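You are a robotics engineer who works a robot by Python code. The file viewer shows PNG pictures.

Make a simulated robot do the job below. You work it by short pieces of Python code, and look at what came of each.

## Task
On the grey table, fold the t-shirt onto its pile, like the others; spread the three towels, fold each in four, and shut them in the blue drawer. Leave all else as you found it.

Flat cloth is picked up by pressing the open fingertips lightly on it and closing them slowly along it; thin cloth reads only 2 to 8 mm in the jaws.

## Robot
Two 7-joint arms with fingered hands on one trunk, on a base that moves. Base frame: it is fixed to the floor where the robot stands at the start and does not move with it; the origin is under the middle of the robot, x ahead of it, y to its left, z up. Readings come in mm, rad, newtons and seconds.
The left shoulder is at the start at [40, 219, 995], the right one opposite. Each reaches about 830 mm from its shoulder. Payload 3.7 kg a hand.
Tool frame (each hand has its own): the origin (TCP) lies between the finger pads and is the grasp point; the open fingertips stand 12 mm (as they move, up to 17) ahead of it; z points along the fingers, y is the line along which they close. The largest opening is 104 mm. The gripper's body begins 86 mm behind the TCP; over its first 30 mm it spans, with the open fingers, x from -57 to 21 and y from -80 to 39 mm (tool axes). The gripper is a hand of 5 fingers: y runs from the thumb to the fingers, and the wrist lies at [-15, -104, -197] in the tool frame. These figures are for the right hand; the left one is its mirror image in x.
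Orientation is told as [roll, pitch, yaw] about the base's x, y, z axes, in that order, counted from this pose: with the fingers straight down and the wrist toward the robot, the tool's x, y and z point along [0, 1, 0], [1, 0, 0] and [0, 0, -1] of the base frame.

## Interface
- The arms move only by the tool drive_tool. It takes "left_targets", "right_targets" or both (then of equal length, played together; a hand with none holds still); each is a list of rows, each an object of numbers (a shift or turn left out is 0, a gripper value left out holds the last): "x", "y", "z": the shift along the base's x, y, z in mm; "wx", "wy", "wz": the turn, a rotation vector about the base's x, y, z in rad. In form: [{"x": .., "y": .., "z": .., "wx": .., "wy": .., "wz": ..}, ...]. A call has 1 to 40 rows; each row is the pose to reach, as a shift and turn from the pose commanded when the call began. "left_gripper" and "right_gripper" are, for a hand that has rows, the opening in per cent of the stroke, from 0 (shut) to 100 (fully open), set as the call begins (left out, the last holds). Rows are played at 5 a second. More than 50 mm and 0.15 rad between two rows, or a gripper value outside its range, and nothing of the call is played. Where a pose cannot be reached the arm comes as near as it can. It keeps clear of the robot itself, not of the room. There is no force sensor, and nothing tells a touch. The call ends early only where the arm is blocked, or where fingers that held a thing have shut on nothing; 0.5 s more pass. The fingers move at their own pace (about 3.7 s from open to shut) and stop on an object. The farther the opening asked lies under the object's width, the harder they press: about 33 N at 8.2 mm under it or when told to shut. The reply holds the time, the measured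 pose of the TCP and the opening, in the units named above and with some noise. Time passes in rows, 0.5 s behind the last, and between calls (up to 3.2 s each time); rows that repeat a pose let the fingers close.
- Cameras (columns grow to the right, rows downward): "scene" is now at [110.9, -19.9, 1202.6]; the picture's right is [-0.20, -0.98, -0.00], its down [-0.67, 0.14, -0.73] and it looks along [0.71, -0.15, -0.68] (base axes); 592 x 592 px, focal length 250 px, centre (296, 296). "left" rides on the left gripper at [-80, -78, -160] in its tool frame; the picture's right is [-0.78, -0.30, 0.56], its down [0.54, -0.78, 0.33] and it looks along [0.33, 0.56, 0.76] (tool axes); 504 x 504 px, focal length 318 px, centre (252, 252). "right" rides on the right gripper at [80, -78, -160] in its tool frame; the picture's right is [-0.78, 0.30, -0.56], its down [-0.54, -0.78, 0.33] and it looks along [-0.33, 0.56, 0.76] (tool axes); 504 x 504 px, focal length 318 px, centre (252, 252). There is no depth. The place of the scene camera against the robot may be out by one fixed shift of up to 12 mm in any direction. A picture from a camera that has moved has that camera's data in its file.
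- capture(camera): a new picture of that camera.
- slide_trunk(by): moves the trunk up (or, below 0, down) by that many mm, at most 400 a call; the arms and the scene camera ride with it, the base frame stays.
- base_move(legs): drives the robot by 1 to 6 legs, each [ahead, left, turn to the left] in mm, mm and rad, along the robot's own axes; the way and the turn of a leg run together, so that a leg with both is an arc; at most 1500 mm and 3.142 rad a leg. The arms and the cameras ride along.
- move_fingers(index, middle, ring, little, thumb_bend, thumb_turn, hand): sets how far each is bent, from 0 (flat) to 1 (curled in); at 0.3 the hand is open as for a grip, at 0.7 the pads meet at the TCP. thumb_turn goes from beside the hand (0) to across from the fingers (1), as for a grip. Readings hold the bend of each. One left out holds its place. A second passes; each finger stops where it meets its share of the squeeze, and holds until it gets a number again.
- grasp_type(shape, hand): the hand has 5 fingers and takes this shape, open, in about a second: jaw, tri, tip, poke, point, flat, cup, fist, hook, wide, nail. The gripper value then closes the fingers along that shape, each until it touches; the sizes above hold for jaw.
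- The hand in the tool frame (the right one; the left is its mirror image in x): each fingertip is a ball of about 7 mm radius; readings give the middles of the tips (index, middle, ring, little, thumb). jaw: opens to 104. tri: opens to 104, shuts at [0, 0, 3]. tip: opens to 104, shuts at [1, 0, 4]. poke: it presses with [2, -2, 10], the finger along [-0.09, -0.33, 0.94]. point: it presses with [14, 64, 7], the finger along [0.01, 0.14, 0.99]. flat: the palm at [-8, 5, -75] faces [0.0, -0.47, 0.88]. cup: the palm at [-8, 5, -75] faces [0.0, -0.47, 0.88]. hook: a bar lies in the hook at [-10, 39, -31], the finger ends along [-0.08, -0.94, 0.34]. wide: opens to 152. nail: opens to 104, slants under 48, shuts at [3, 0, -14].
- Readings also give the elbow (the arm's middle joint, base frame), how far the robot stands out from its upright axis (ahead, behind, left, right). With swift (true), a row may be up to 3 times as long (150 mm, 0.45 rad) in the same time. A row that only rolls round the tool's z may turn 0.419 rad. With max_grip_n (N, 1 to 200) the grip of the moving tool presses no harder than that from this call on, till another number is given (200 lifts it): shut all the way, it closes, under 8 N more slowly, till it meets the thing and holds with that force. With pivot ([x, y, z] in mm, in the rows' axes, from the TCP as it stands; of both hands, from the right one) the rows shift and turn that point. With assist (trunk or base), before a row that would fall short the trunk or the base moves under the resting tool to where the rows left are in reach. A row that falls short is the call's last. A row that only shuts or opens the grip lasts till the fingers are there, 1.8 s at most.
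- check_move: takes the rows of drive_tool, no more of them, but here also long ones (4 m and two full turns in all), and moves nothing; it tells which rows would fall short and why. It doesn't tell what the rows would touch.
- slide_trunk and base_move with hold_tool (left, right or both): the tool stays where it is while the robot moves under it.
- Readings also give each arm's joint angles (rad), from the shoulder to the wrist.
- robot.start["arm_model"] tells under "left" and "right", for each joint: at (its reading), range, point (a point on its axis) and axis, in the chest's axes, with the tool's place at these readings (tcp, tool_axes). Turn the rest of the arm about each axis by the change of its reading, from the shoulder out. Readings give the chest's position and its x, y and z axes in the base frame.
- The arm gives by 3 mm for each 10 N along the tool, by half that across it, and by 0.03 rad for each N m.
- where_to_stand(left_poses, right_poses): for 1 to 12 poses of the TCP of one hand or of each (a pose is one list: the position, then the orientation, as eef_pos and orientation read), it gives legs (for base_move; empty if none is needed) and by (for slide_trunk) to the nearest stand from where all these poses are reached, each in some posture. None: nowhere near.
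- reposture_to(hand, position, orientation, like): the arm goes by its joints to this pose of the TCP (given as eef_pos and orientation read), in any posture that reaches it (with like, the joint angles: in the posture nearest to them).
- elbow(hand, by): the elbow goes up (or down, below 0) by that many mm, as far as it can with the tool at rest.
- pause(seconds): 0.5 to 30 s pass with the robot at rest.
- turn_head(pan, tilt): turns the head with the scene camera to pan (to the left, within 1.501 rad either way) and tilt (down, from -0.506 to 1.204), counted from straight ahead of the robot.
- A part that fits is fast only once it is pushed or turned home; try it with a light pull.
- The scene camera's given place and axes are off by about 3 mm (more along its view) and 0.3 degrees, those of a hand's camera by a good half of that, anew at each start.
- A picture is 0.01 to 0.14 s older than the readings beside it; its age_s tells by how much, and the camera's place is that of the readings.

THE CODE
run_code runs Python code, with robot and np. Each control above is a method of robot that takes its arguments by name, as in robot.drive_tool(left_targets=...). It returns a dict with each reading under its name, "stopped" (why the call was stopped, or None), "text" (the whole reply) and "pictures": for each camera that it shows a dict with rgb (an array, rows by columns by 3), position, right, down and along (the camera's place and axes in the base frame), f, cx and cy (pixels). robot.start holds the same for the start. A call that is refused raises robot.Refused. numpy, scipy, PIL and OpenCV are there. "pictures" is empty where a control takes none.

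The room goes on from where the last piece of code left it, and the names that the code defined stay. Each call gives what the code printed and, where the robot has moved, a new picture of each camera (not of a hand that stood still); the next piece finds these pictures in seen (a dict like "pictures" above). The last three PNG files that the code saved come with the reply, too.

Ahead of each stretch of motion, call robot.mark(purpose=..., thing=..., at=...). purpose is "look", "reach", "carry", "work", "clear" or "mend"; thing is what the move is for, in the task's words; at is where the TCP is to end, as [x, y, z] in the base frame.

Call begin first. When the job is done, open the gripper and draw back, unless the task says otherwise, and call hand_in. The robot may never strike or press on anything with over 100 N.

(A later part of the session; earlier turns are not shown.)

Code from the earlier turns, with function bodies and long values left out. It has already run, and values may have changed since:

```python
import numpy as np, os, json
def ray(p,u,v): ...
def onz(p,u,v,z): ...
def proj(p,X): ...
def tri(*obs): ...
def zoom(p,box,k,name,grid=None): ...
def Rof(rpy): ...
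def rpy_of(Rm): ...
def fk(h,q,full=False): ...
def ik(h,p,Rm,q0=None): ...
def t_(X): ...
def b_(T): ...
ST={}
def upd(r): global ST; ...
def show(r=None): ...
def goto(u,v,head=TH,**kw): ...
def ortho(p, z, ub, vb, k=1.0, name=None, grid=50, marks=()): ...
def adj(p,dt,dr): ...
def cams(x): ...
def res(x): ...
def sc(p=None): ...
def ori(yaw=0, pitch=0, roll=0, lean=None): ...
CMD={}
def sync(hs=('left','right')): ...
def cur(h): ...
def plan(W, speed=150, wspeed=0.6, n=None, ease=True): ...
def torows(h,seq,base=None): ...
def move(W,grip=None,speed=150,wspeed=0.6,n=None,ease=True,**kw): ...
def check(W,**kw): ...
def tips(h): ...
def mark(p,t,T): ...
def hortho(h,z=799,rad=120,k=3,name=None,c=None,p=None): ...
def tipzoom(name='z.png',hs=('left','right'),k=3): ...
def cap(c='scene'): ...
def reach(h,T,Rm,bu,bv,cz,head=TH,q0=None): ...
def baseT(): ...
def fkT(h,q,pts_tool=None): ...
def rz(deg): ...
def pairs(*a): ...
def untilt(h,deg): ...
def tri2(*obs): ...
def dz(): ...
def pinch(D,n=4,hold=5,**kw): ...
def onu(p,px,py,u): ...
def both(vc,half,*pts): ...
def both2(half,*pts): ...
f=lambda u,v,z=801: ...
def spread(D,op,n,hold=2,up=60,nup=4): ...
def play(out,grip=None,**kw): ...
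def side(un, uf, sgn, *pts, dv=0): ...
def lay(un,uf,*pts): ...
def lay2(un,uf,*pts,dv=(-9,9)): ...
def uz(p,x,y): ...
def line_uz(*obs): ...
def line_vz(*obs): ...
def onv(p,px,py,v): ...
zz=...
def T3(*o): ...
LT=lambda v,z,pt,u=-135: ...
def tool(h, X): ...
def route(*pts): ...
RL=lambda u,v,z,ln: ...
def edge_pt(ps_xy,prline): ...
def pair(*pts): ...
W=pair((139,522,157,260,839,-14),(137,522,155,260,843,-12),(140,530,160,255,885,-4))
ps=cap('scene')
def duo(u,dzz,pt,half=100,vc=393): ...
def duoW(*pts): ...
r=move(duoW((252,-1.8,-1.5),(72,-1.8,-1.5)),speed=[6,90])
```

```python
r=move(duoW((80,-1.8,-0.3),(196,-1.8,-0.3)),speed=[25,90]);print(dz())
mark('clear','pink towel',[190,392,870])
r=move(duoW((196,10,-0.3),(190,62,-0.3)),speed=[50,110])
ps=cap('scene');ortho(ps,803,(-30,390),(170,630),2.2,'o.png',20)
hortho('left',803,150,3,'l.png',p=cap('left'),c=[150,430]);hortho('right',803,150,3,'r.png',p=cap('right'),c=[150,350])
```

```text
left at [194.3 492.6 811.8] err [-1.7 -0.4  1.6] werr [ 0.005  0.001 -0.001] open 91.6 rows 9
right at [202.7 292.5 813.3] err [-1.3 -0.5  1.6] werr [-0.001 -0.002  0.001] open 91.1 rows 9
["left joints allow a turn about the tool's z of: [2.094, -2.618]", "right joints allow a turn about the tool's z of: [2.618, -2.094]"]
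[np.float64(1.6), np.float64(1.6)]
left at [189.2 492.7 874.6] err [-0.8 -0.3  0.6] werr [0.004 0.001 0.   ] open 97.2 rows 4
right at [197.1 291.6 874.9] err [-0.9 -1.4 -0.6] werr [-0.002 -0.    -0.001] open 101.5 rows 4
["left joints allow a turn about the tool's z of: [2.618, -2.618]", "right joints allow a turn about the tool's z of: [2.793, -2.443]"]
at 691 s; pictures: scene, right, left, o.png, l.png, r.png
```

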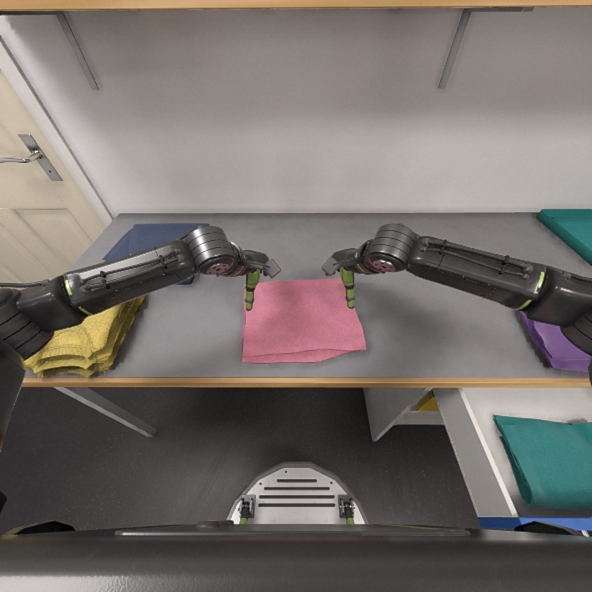

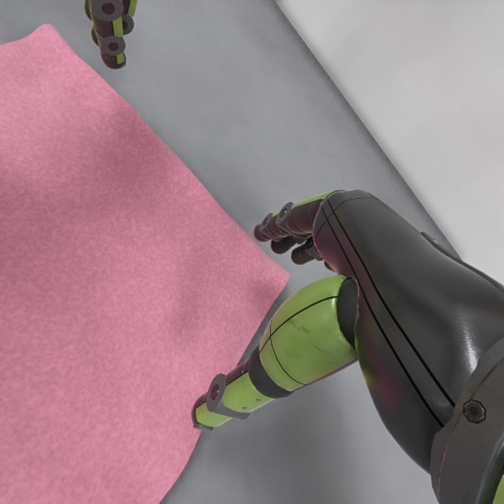

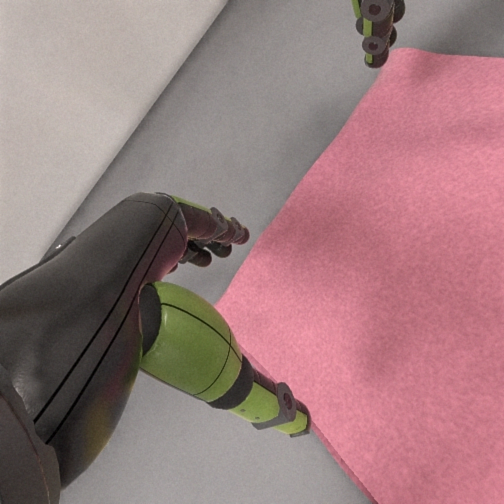

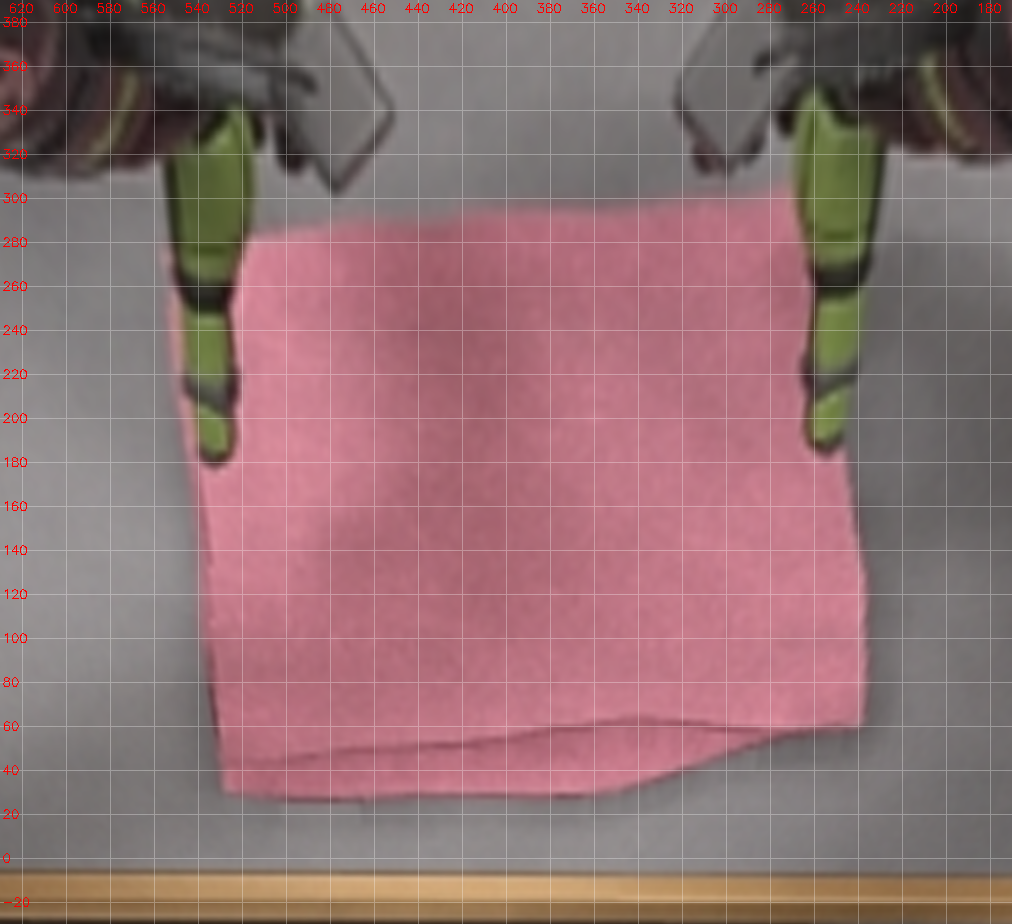

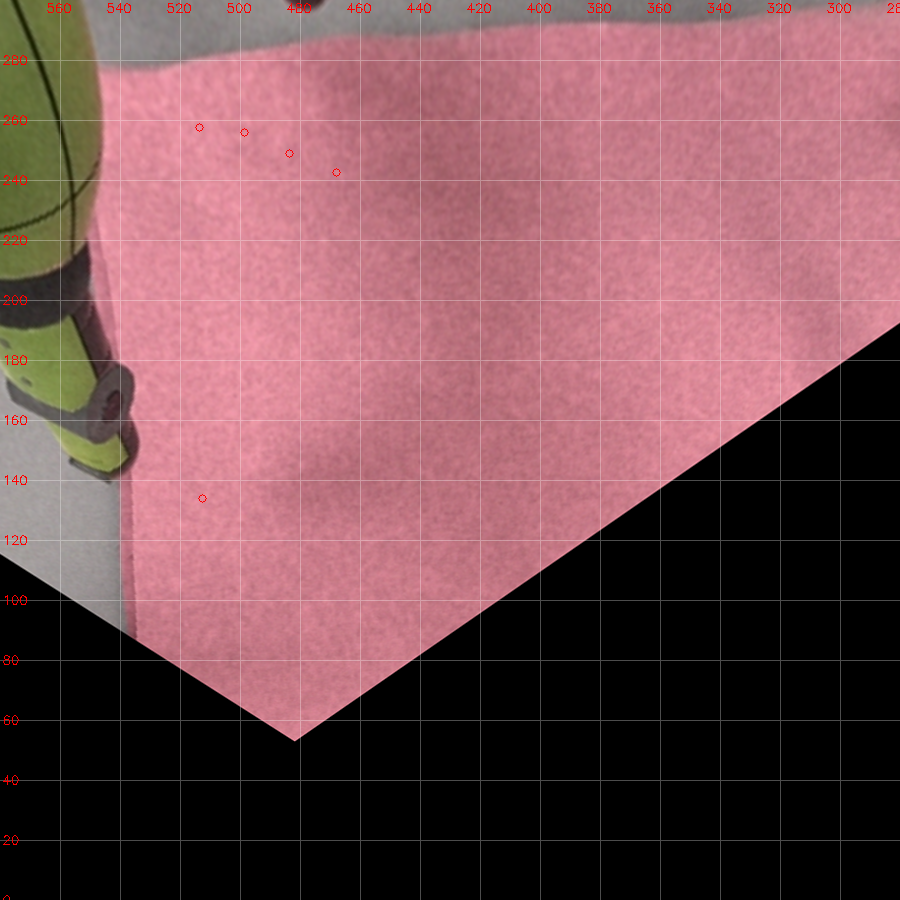

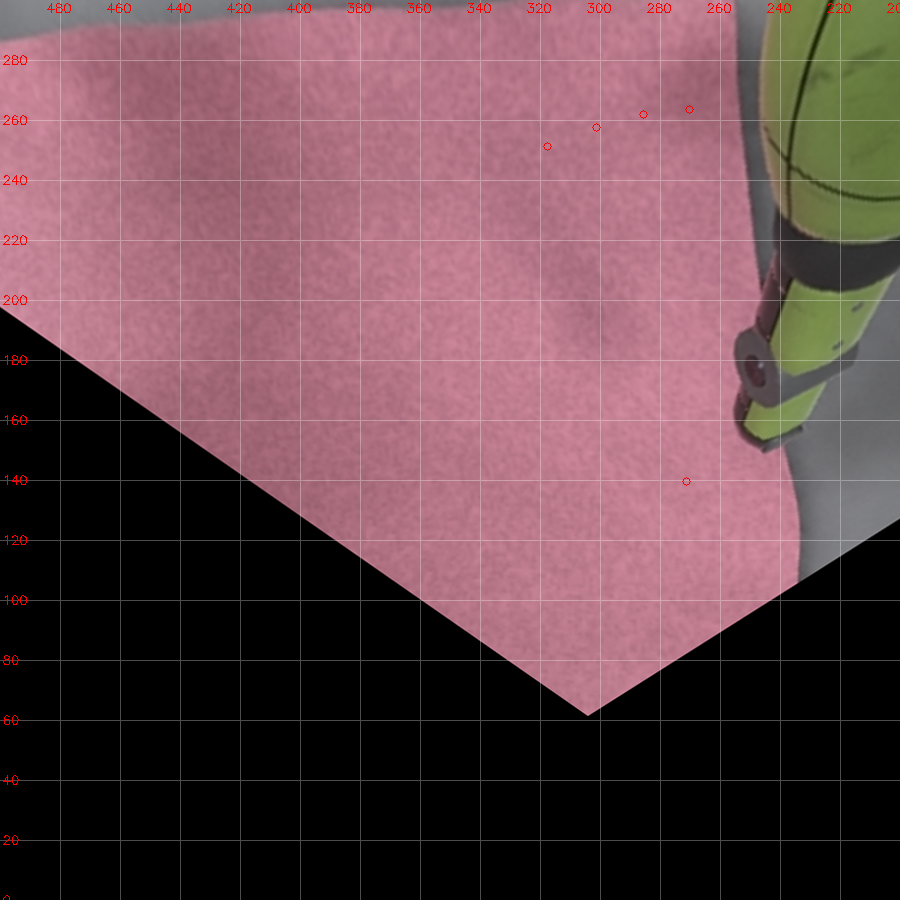

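```python
mark('reach','pink towel',[170,393,812])
RN,RF=ori(-79,-1.3),ori(86,-.8)
W={'left':[([125,455,872],ori(-52,0)),([79,388,842],RN),([77,386,827],RN)],'right':[([240,335,872],ori(55,0)),([262,399,842],RF),([263,402,827],RF)]}
up=[(10,397,900,5),(0,412,962,20),(0,415,953,35)];dn=[(0,395,928,35),(0,347,913,35),(0,307,896,35),(0,268,863,32),(0,240,828,25)]
L2=lay2(66,252,*(up+dn))
r=check({h:W[h]+L2[h] for h in W},speed=150,wspeed=0.7)
if 'every row' in r['text']:
    r=move(W,grip={'left':56,'right':50},speed=[130,110,40],wspeed=0.7)
    r=move({'left':[([77,386,810],RN)],'right':[([263,402,811],RF)]},speed=35)
    d=dz();print(d,tips('left').round(1),tips('right').round(1))
    if min(d)>=2.3:
        r=pinch({'left':[0,0,min(0.5,d[0]-4)],'right':[0,0,min(0.5,d[1]-3.7)]},n=4,hold=8)
        mark('work','pink towel',[160,240,828])
        r=move({'left':[([77,386,848],ori(-80))],'right':[([263,402,850],ori(85))]},speed=50)
        print(ST['left_fingertips'],ST['right_fingertips'])
zoom(cap('left'),(200,210,420,490),4,'l.png');zoom(cap('scene'),(220,250,370,380),7,'z.png')
```

```text
26 every row is in reach
left fingertips at the last pose, as now bent (base frame): [[831.0, 173.0, 801.0], [848.0, 174.0, 801.0], [865.0, 173.0, 804.0], [879.0, 168.0, 825.0], [829.0, 279.0, 852.0]]
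right fingertips at the last pose, as now bent (base frame): [[1026.0, 283.0, 850.0], [1043.0, 280.0, 849.0], [1059.0, 274.0, 851.0], [1073.0, 261.0, 866.0], [1007.0, 176.0, 801.0]]
left at [ 76.7 385.7 827.6] err [-0.3 -0.3  0.6] werr [-0.004  0.001  0.002] open 57.5 rows 12
right at [262.4 400.  827.4] err [-0.6 -2.   0.4] werr [0.001 0.007 0.002] open 51.1 rows 12
["left joints allow a turn about the tool's z of: [2.793, -2.793]", "right joints allow a turn about the tool's z of: [2.618, -0.175]"]
left at [ 76.5 386.  813.2] err [-0.5  0.   3.2] werr [-0.003 -0.001  0.002] open 57.5 rows 3
right at [262.6 401.  814.2] err [-0.4 -1.   3.2] werr [0.004 0.001 0.002] open 51.9 rows 3
["left joints allow a turn about the tool's z of: [2.443, -2.967]", "right joints allow a turn about the tool's z of: [2.618, 0.0]"]
[np.float64(3.2), np.float64(3.2)] [[ 77.1 350.  809.9]
 [ 94.1 352.9 810.3]
 [110.5 355.2 814.4]
 [125.4 355.7 826.9]
 [ 69.4 422.  808.3]] [[258.6 434.5 810.8]
 [276.2 433.4 811.1]
 [293.3 432.7 814.9]
 [306.9 433.2 827.6]
 [260.4 367.2 810.9]]
left at [ 77.8 385.6 813.5] err [ 0.8 -0.4  4.3] werr [-0.006 -0.005  0.002] open 0.0 rows 12
right at [262.8 400.6 814.6] err [-0.2 -1.4  4.1] werr [0.004 0.003 0.002] open 0.0 rows 12
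["left joints allow a turn about the tool's z of: [2.443, -2.967]", "right joints allow a turn about the tool's z of: [2.618, 0.0]"]
left at [ 76.8 386.7 848.9] err [-0.2  0.7  0.9] werr [-0.001 -0.004  0.003] open 0.0 rows 4
right at [262.1 401.1 850.2] err [-0.9 -0.9  0.2] werr [-0.002  0.005 -0.001] open 0.0 rows 4
["left joints allow a turn about the tool's z of: [2.269, -2.793]", "right joints allow a turn about the tool's z of: [2.618, -0.175]"]
[[-5.2, -0.7, 3.0], [10.7, -0.3, 4.0], [27.6, -0.3, 0.9], [43.2, 1.2, -12.3], [-0.4, -19.5, 2.0]] [[5.6, 1.5, 2.7], [-11.5, 1.2, 5.5], [-28.6, -0.3, 0.5], [-43.0, 2.4, -11.8], [2.6, -17.6, 2.6]]
at 704 s; pictures: scene, right, left, l.png, z.png
```

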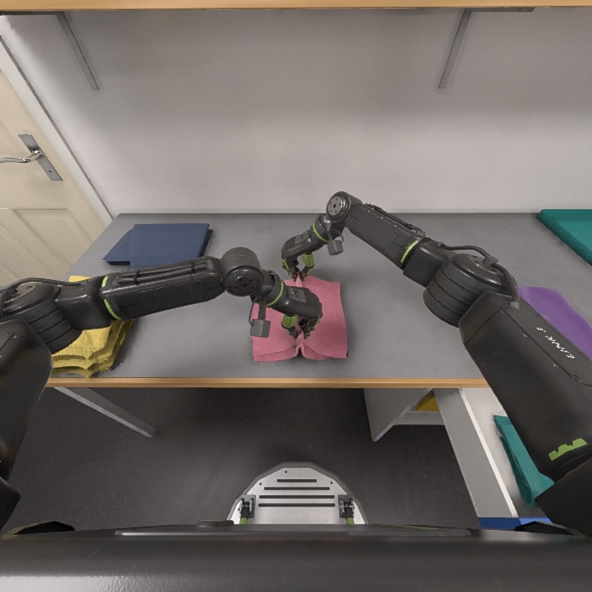

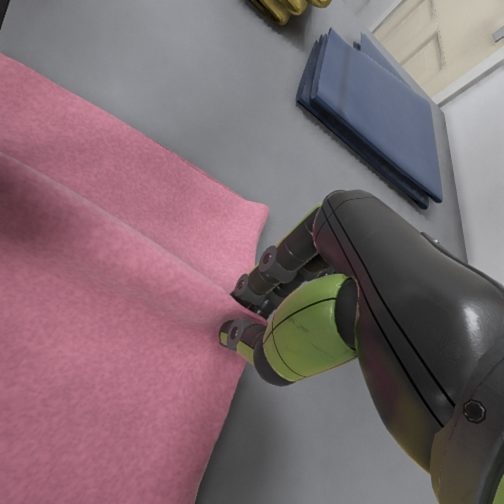

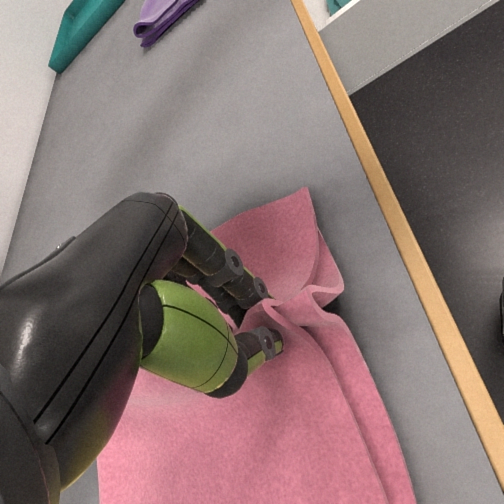

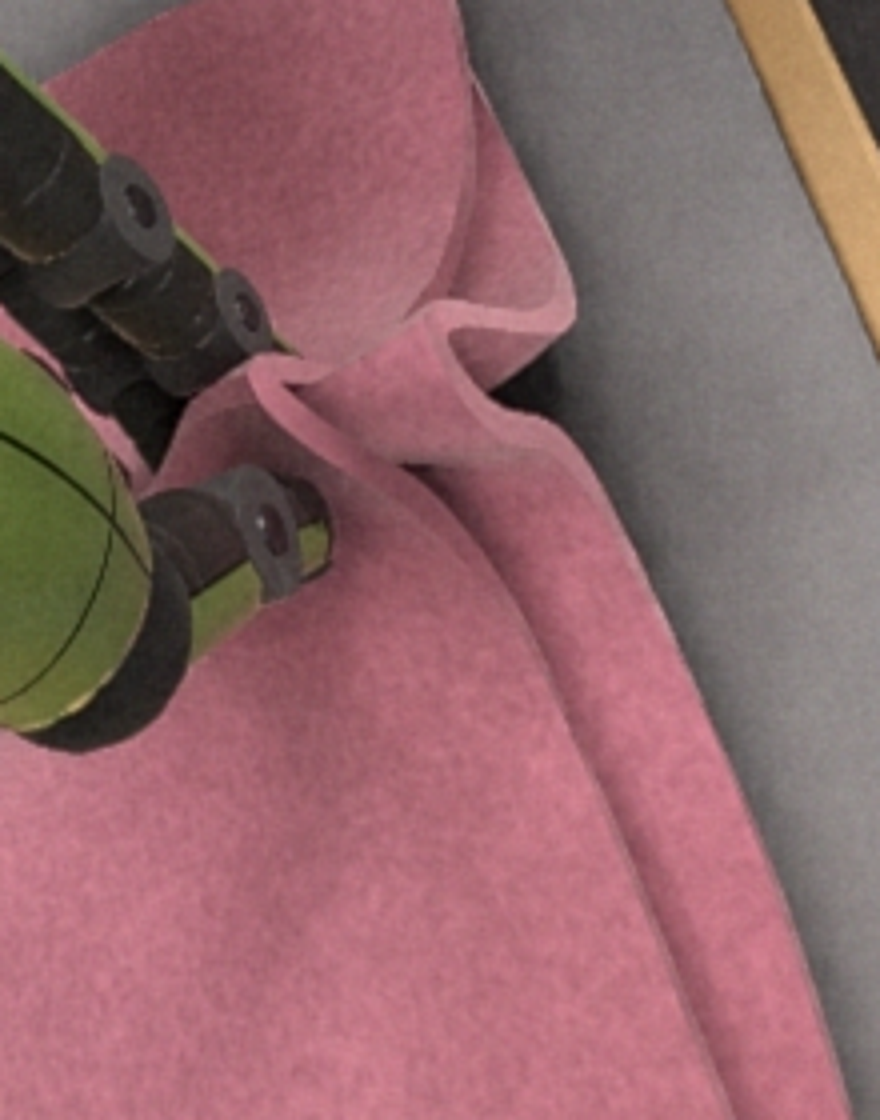

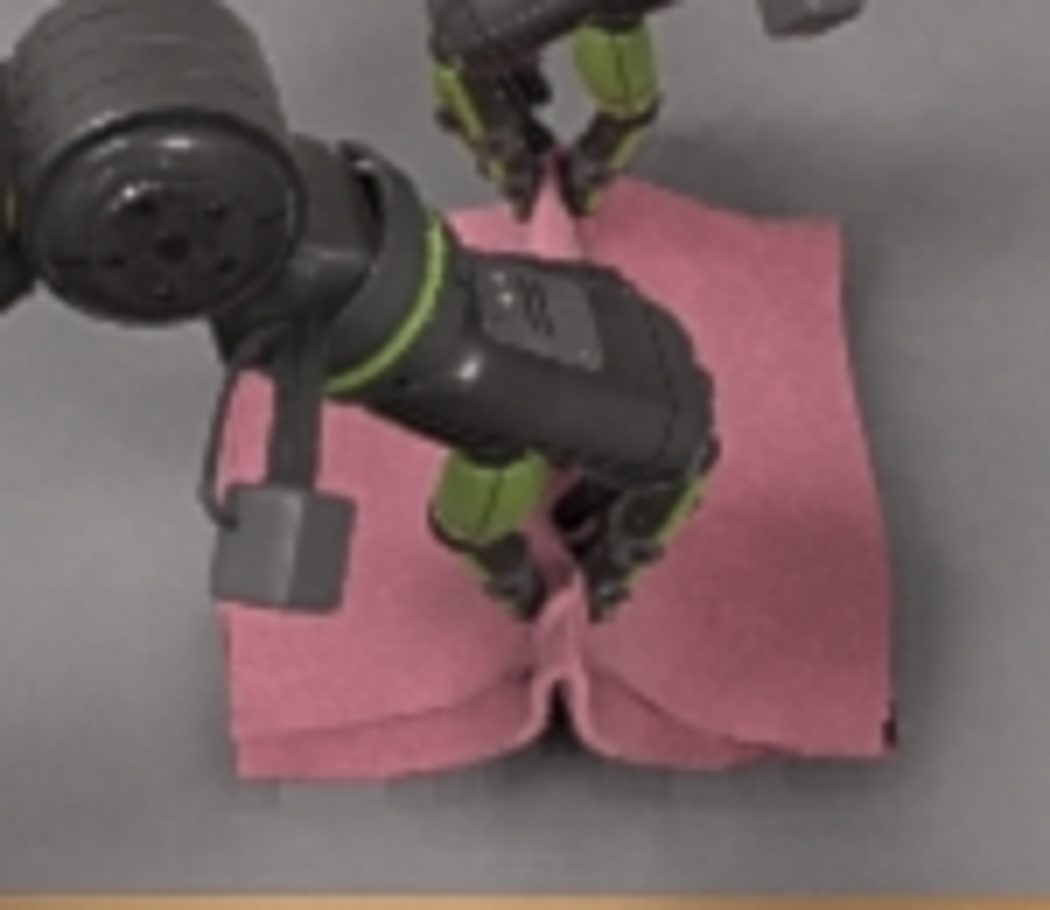

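```python
import inspect
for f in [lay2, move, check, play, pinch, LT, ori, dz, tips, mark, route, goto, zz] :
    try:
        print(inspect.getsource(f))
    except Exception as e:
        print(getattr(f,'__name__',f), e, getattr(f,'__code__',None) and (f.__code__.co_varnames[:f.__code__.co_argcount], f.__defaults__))
show()
print(CMD)
```

```text
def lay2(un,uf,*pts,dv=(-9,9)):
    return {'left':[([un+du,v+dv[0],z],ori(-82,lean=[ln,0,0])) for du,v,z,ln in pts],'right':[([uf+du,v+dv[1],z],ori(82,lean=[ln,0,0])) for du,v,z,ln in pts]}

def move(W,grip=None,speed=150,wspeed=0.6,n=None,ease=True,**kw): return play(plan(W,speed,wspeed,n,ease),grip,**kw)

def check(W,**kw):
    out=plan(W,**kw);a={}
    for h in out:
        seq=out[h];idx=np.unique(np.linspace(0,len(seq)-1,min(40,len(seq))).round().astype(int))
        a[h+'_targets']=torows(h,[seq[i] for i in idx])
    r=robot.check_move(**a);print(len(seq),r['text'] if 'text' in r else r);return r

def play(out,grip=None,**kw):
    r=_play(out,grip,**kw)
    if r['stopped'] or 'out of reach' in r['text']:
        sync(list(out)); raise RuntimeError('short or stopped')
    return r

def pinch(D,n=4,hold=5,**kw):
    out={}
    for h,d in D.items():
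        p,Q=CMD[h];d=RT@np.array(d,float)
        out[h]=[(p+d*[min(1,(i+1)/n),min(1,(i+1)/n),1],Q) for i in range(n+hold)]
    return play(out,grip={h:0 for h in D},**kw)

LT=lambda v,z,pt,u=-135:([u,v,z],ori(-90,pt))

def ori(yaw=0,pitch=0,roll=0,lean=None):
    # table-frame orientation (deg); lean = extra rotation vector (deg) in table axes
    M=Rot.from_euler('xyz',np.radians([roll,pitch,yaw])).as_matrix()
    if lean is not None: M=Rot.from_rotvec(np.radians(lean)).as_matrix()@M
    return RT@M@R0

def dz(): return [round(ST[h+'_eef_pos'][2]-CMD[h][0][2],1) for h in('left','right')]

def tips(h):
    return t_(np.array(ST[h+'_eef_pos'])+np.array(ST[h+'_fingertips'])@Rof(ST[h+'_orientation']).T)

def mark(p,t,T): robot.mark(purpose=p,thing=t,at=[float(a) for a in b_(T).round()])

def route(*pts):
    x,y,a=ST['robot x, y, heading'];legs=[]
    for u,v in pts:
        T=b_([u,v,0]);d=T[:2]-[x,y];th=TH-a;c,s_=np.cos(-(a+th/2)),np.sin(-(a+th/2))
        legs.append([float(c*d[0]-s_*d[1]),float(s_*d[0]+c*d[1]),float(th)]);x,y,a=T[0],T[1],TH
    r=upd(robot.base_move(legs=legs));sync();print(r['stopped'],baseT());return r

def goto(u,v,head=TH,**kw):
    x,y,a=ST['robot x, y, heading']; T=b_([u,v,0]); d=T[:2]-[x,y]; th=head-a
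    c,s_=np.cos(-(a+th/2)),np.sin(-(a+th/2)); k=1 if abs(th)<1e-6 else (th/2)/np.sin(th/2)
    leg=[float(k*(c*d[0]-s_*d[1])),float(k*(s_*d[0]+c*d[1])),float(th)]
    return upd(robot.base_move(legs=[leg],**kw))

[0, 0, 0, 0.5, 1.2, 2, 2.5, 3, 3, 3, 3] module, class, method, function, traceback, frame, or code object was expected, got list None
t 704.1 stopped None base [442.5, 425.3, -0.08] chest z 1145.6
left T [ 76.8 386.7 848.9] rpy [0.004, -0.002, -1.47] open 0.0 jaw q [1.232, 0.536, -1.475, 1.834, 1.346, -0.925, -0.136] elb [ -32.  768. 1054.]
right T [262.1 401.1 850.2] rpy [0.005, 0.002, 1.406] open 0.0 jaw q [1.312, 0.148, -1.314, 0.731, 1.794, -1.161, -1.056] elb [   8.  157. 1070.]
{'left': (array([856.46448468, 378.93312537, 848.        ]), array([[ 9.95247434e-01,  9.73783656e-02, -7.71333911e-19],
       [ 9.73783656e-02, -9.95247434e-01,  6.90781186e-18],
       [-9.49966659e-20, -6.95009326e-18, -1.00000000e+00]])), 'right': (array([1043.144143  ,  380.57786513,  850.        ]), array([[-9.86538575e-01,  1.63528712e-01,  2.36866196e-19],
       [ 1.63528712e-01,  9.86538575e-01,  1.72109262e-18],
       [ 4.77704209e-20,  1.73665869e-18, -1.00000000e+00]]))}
at 704 s; pictures: none, as the robot has not moved
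```

```python
up=[(10,397,900,5),(0,412,962,20),(0,415,953,35)]
mark('work','pink towel',[160,415,953])
r=move(lay2(66,252,*up),speed=[90,90,60])
show()
```

```text
left at [ 65.8 405.1 953.9] err [-0.2 -0.9  0.9] werr [-0.003 -0.    -0.002] open 0.0 rows 9
right at [251.1 421.4 953.8] err [-0.9 -2.6  0.8] werr [0.005 0.006 0.001] open 0.0 rows 9
["left joints allow a turn about the tool's z of: [1.571, -2.094]", "right joints allow a turn about the tool's z of: [0.698, -0.524]"]
t 706.4 stopped None base [442.5, 425.3, -0.08] chest z 1144.1
left T [ 65.8 405.1 953.9] rpy [0.097, 0.601, -1.48] open 0.0 jaw q [1.644, 0.211, -1.55, 1.684, 1.56, -1.555, 0.014] elb [  14.  670. 1168.]
right T [251.1 421.4 953.8] rpy [0.105, -0.608, 1.32] open 0.0 jaw q [1.147, 0.326, -0.962, 0.984, 2.11, -1.073, -1.147] elb [ -16.   98. 1030.]
at 707 s; pictures: scene, right, left
```

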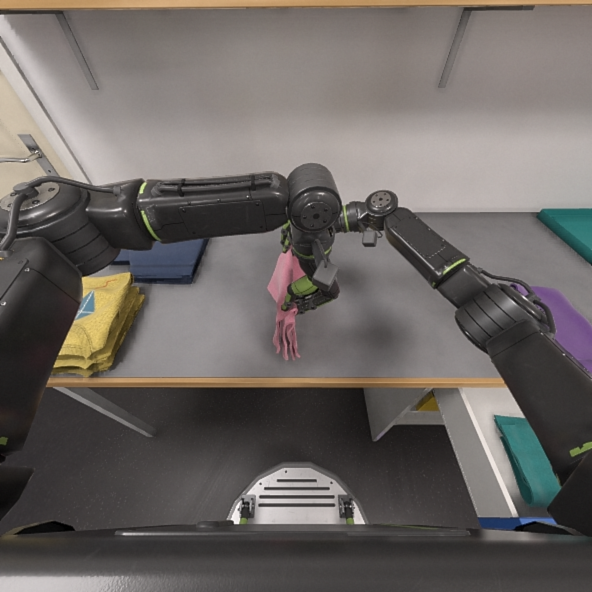

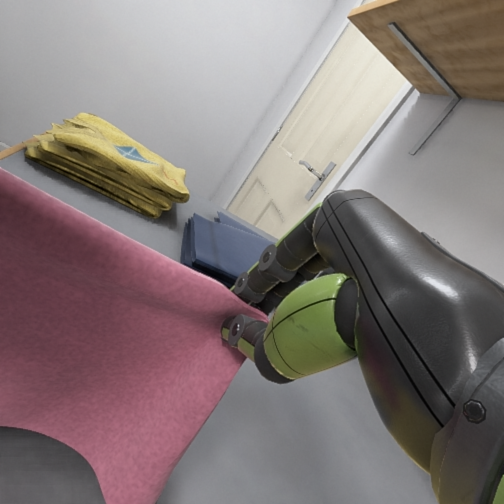

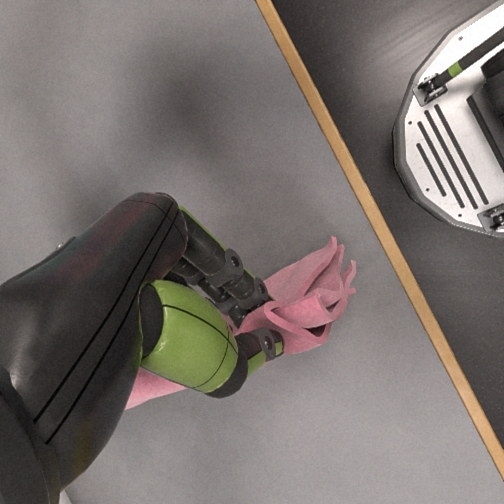

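```python
mark('work','pink towel',[160,240,828])
r=move(lay2(66,252,(0,395,928,35),(0,347,913,35),(0,307,896,35),(0,268,863,32),(0,240,828,25)),speed=[110,110,110,100,70])
show()
```

```text
left at [ 65.7 230.5 828.4] err [-0.3 -0.5  0.4] werr [-0.001  0.001  0.003] open 0.0 rows 12
right at [251.2 246.4 829. ] err [-0.8 -2.6  1. ] werr [ 0.005 -0.001  0.002] open 0.0 rows 12
["left joints allow a turn about the tool's z of: [0.524, -1.047]", "right joints allow a turn about the tool's z of: [0.873, -0.175]"]
t 711.2 stopped None base [442.5, 425.3, -0.08] chest z 1145.4
left T [ 65.7 230.5 828.4] rpy [0.063, 0.431, -1.492] open 0.0 jaw q [1.354, -0.234, -1.613, 1.162, 1.321, -1.278, -0.03] elb [  -3.  529. 1079.]
right T [251.2 246.4 829. ] rpy [0.065, -0.437, 1.342] open 0.0 jaw q [1.061, 0.464, -0.937, 0.672, 2.096, -1.34, -1.534] elb [ -40.   57. 1014.]
at 711 s; pictures: scene, right, left
```

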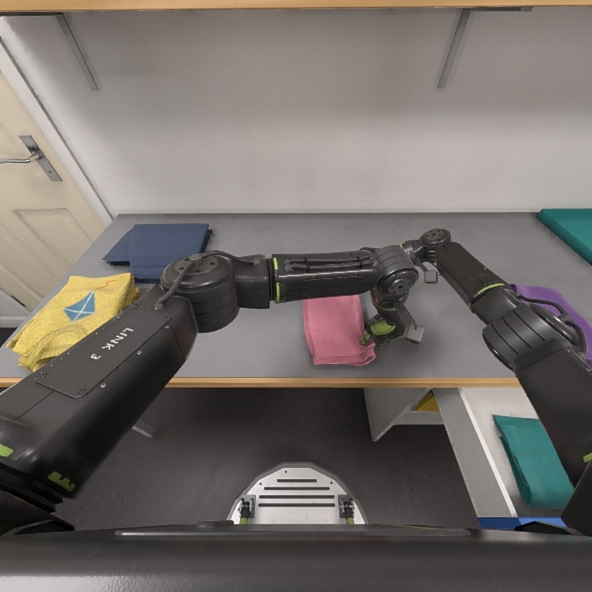

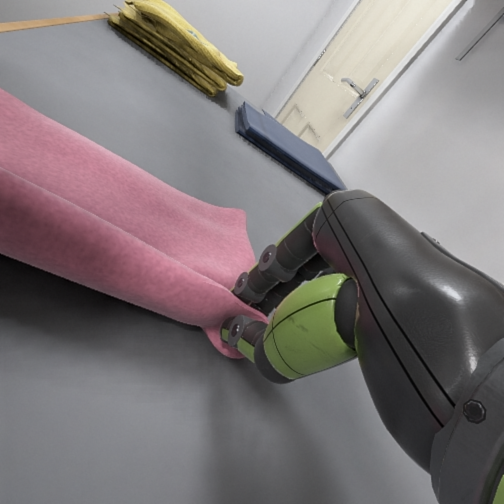

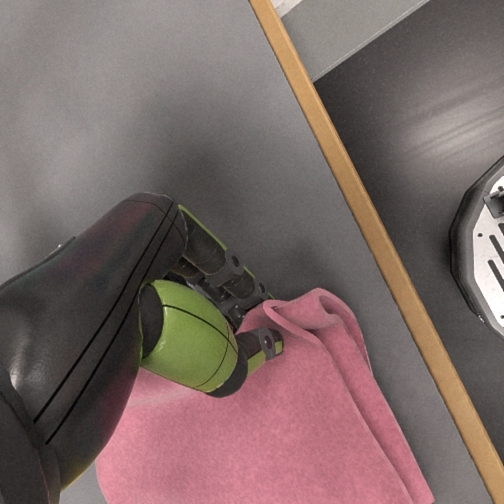

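```python
mark('clear','pink towel',[160,200,890])
r=move(lay2(66,252,(0,239,828,24),(0,216,833,20),(0,200,890,10)),grip={'left':42,'right':42},speed=[1.5,30,90],wspeed=0.4)
show()
```

```text
left at [ 65.3 191.1 890.4] err [-0.7  0.1  0.4] werr [ 0.003 -0.003  0.002] open 44.0 rows 11
right at [251.1 208.2 889.7] err [-0.9 -0.8 -0.3] werr [ 0.001  0.003 -0.   ] open 43.8 rows 11
["left joints allow a turn about the tool's z of: [0.698, -1.222]", "right joints allow a turn about the tool's z of: [3.316, -0.349]"]
t 714.6 stopped None base [442.5, 425.3, -0.08] chest z 1144.6
left T [ 65.3 191.1 890.4] rpy [0.028, 0.175, -1.503] open 44.0 jaw q [1.379, -0.169, -1.468, 1.29, 1.316, -1.173, 0.009] elb [   5.  550. 1088.]
right T [251.1 208.2 889.7] rpy [0.028, -0.173, 1.351] open 43.8 jaw q [1.225, 0.597, -1.08, 0.916, 1.948, -1.349, -1.255] elb [ -40.   21. 1062.]
at 715 s; pictures: scene, right, left
```

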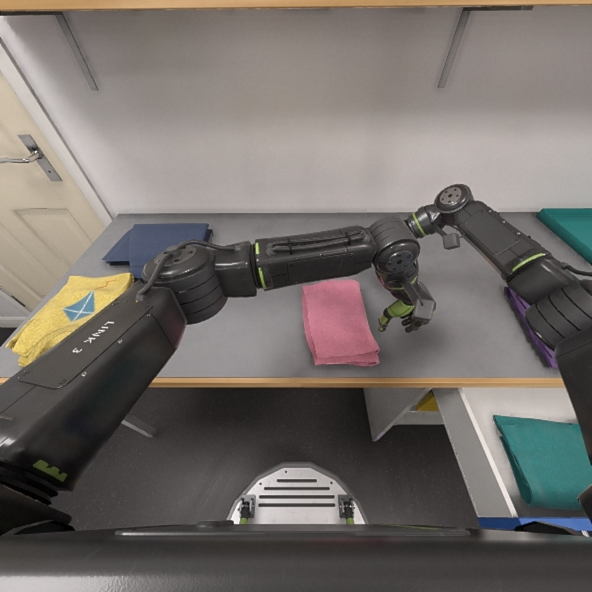

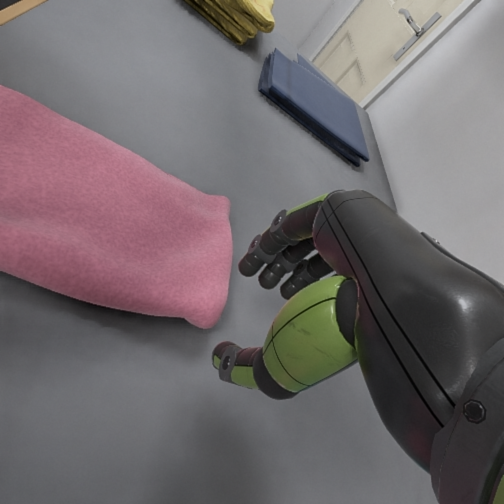

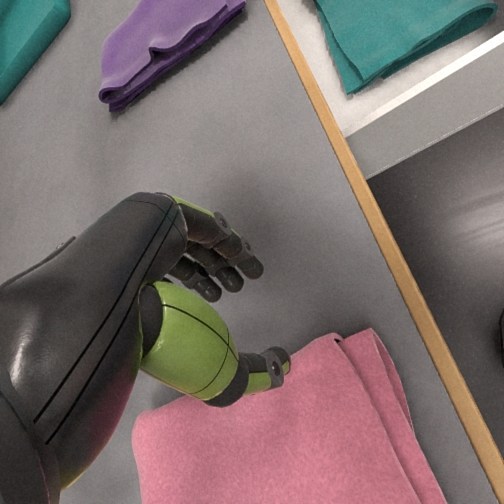

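```python
ps=cap('scene');pr=cap('right');pl=cap('left')
ortho(ps,806,(-40,360),(140,480),2.2,'a.png',50)
ortho(pr,806,(-40,360),(140,480),2.2,'b.png',50)
```

```text
at 715 s; pictures: a.png, b.png
```

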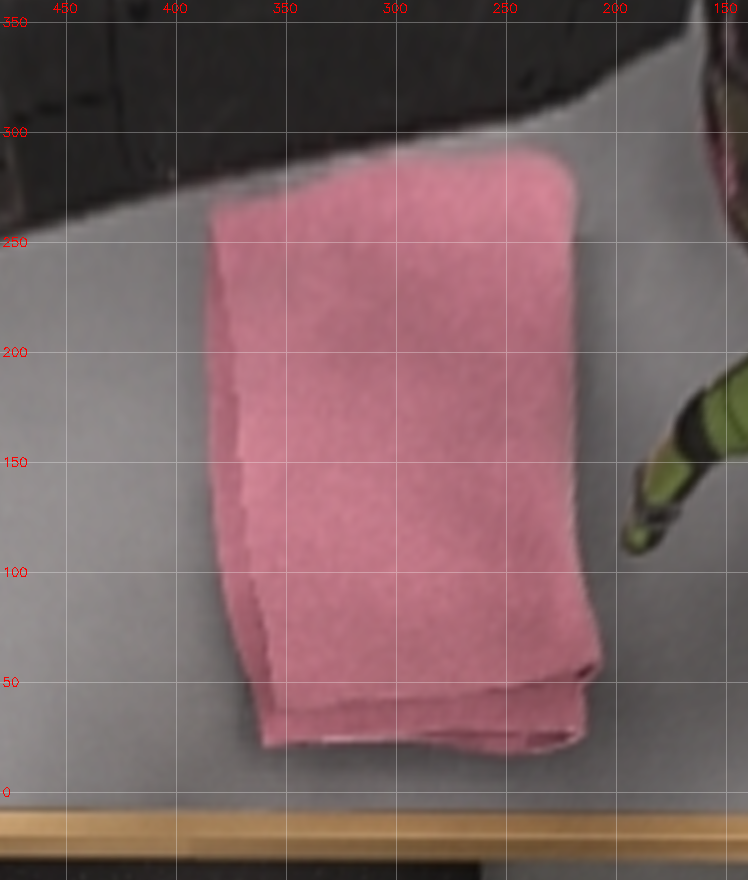

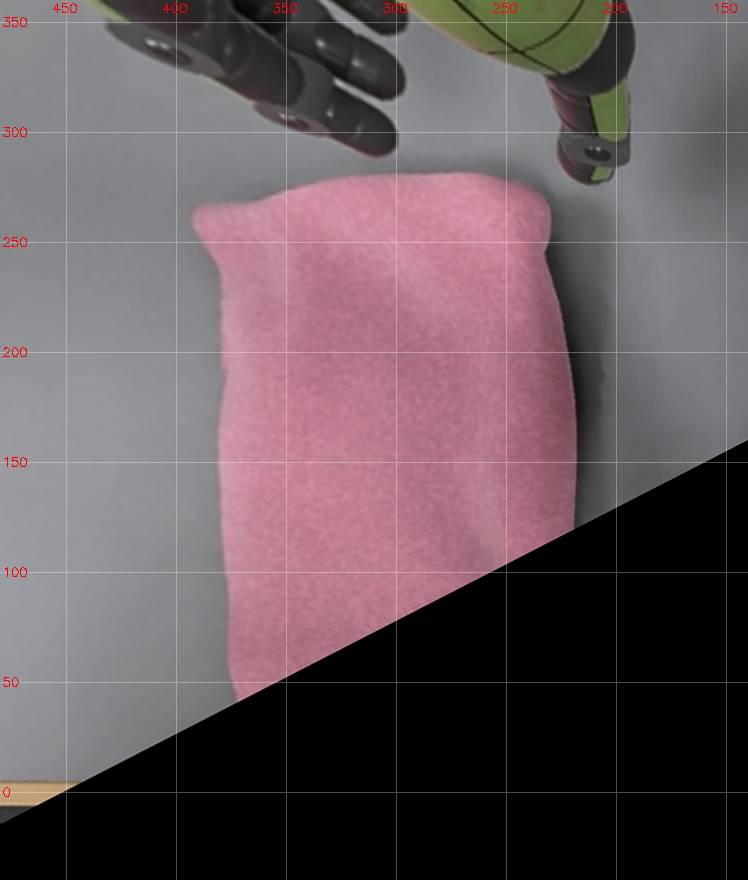

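```python
import linecache
ks=[k for k in linecache.cache if k.startswith('<')]
print(len(ks),ks[-5:])
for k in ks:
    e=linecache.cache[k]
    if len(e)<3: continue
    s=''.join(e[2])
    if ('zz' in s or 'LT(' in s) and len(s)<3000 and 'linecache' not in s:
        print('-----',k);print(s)
```

```text
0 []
at 715 s; pictures: none, as the robot has not moved
```

```python
W={'left':[([120,235,905],ori(-55,7)),([250,298,858],ori(0,5.5))],'right':[([215,95,925],ori(55,0)),([150,-10,950],ori(12,0))]}
r=check(W,speed=170,wspeed=0.7)
if 'every row' in r['text']:
    mark('reach','pink towel',[254,298,810])
    r=move(W,grip={'left':55,'right':55},speed=170,wspeed=0.7)
show();print(ST['left_fingertips'],tips('left').round(1))
pl2=cap('left');hortho('left',806,110,4,'l.png',p=pl2)
ps2=cap('scene');ortho(ps2,806,(-40,360),(140,480),2.2,'a.png',50)
```

```text
13 every row is in reach
left fingertips at the last pose, as now bent (base frame): [[1049.0, 270.0, 852.0], [1051.0, 287.0, 852.0], [1053.0, 302.0, 856.0], [1057.0, 318.0, 868.0], [991.0, 280.0, 859.0]]
right fingertips at the last pose, as now bent (base frame): [[926.0, -13.0, 946.0], [928.0, -29.0, 946.0], [930.0, -45.0, 949.0], [934.0, -60.0, 962.0], [868.0, -26.0, 947.0]]
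left at [249.1 298.4 858. ] err [-0.9  0.4  0. ] werr [ 0.005  0.    -0.   ] open 56.1 rows 13
right at [149.1 -10.3 950.4] err [-0.9 -0.3  0.4] werr [ 0.004 -0.002  0.004] open 55.9 rows 13
["left joints allow a turn about the tool's z of: [1.396, -0.524]", "right joints allow a turn about the tool's z of: [3.142, -2.793]"]
t 717.8 stopped None base [442.5, 425.3, -0.08] chest z 1144.6
left T [249.1 298.4 858. ] rpy [0.005, 0.096, -0.077] open 56.1 jaw q [1.391, -0.124, -1.548, 0.956, 0.89, -1.267, 1.18] elb [   7.  564. 1089.]
right T [149.1 -10.3 950.4] rpy [0.003, -0.003, 0.136] open 55.9 jaw q [1.194, 1.415, -1.133, 1.78, 1.429, -1.002, 0.162] elb [-234. -126. 1128.]
[[-5.7, 35.3, 4.1], [10.6, 35.1, 3.8], [26.5, 36.1, 0.1], [42.2, 37.9, -12.6], [0.1, -36.7, 3.0]] [[283.8 292.8 850.5]
 [283.7 309.1 850.9]
 [285.  324.9 854.6]
 [288.  340.6 867.1]
 [212.3 298.6 858.5]]
at 718 s; pictures: scene, right, left, l.png, a.png
```

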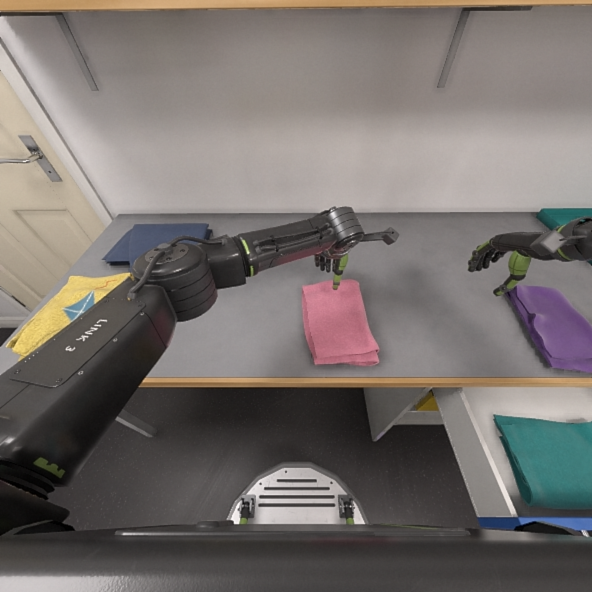

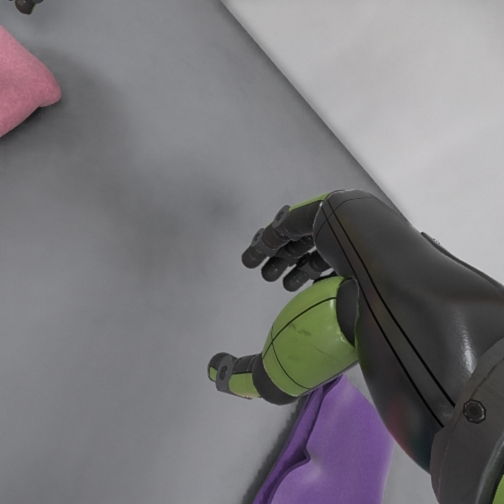

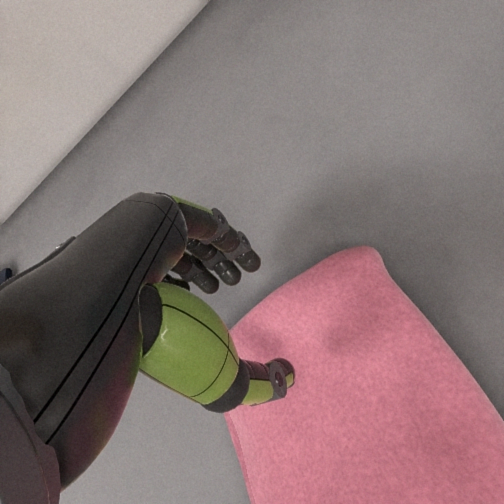

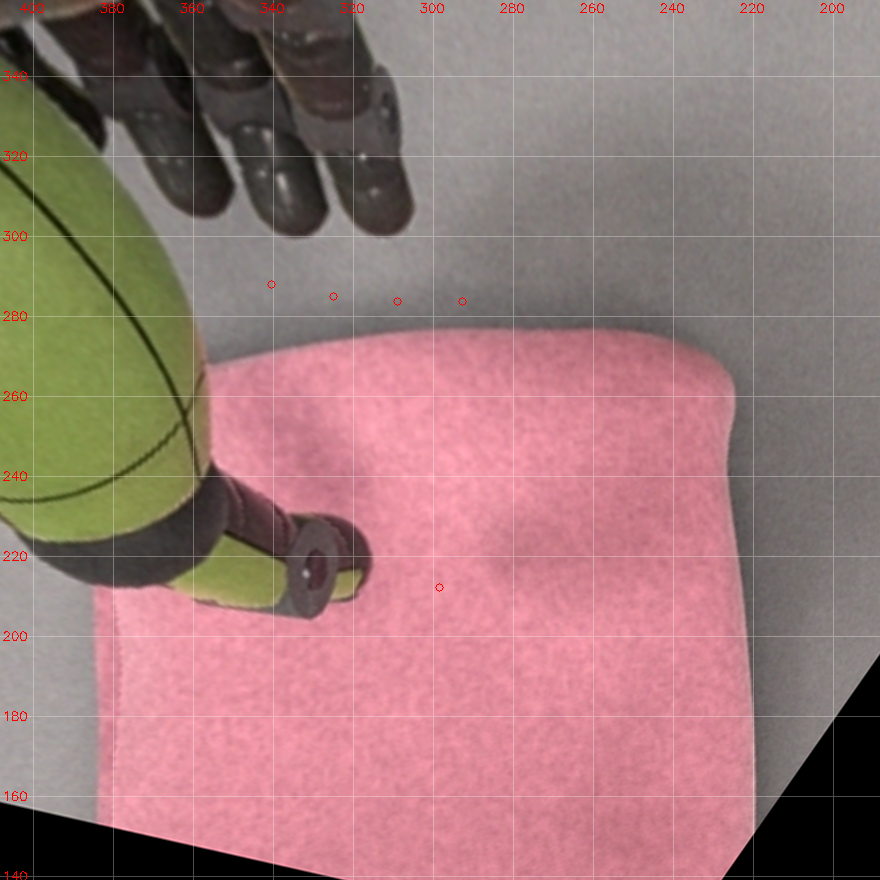

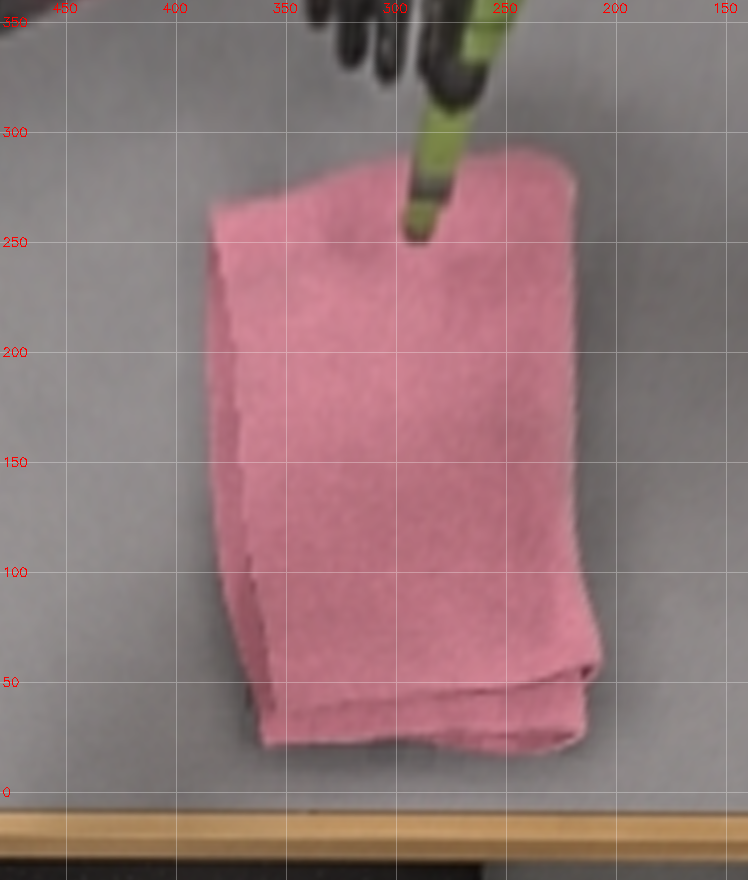

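```python
mark('reach','pink towel',[252,299,809])
r=move({'left':[([252.5,299,835],ori(0,5.5)),([252.5,299,808.7],ori(0,5.5))]},speed=[80,35])
d=dz();print(d,tips('left').round(1))
zoom(cap('left'),(150,190,430,450),3,'a.png')
def scoop(h,u,v,yaw,z0,sh=25,n=10,hold=3):
    seq=[]
    for i in range(n+hold):
        s=min(1,(i+1)/n)
        pt=np.interp(s,[0,.33,.66,1],[5.5,6.3,8.5,9]);z=z0+np.interp(s,[0,.33,.66,1],[0,-.3,-.5,0.5])
        c,sn=np.cos(np.radians(yaw)),np.sin(np.radians(yaw))
        seq.append((b_([u-sh*s*c,v-sh*s*sn,z]),ori(yaw,pt)))
    return play({h:seq},grip={h:0})
if 1.0<=d[0]<=6:
    r=scoop('left',252.5,299,0,808.7)
    print(dz(),ST['left_fingertips'])
    zoom(cap('left'),(150,190,430,450),3,'b.png')
    zoom(cap('right'),(0,0,130,170),6,'c.png')
```

```text
left at [252.2 298.6 813.3] err [-0.3 -0.4  4.6] werr [ 0.003  0.004 -0.002] open 56.1 rows 6
["left joints allow a turn about the tool's z of: [1.222, -0.349]"]
[np.float64(4.6), np.float64(0.5)] [[286.9 292.8 805.7]
 [286.7 309.1 806. ]
 [288.1 325.  809.7]
 [291.2 340.7 822.2]
 [215.4 298.8 814. ]]
left at [226.6 297.5 813.3] err [-0.9 -1.5  4.1] werr [ 0.002  0.005 -0.003] open 0.0 rows 13
["left joints allow a turn about the tool's z of: [1.396, -0.524]"]
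[np.float64(4.1), np.float64(0.4)] [[-5.1, -1.8, 2.7], [11.0, -0.2, 4.1], [28.3, 1.6, 1.7], [42.0, 2.3, -12.0], [0.0, -21.5, 1.6]]
at 722 s; pictures: scene, left, a.png, b.png, c.png
```

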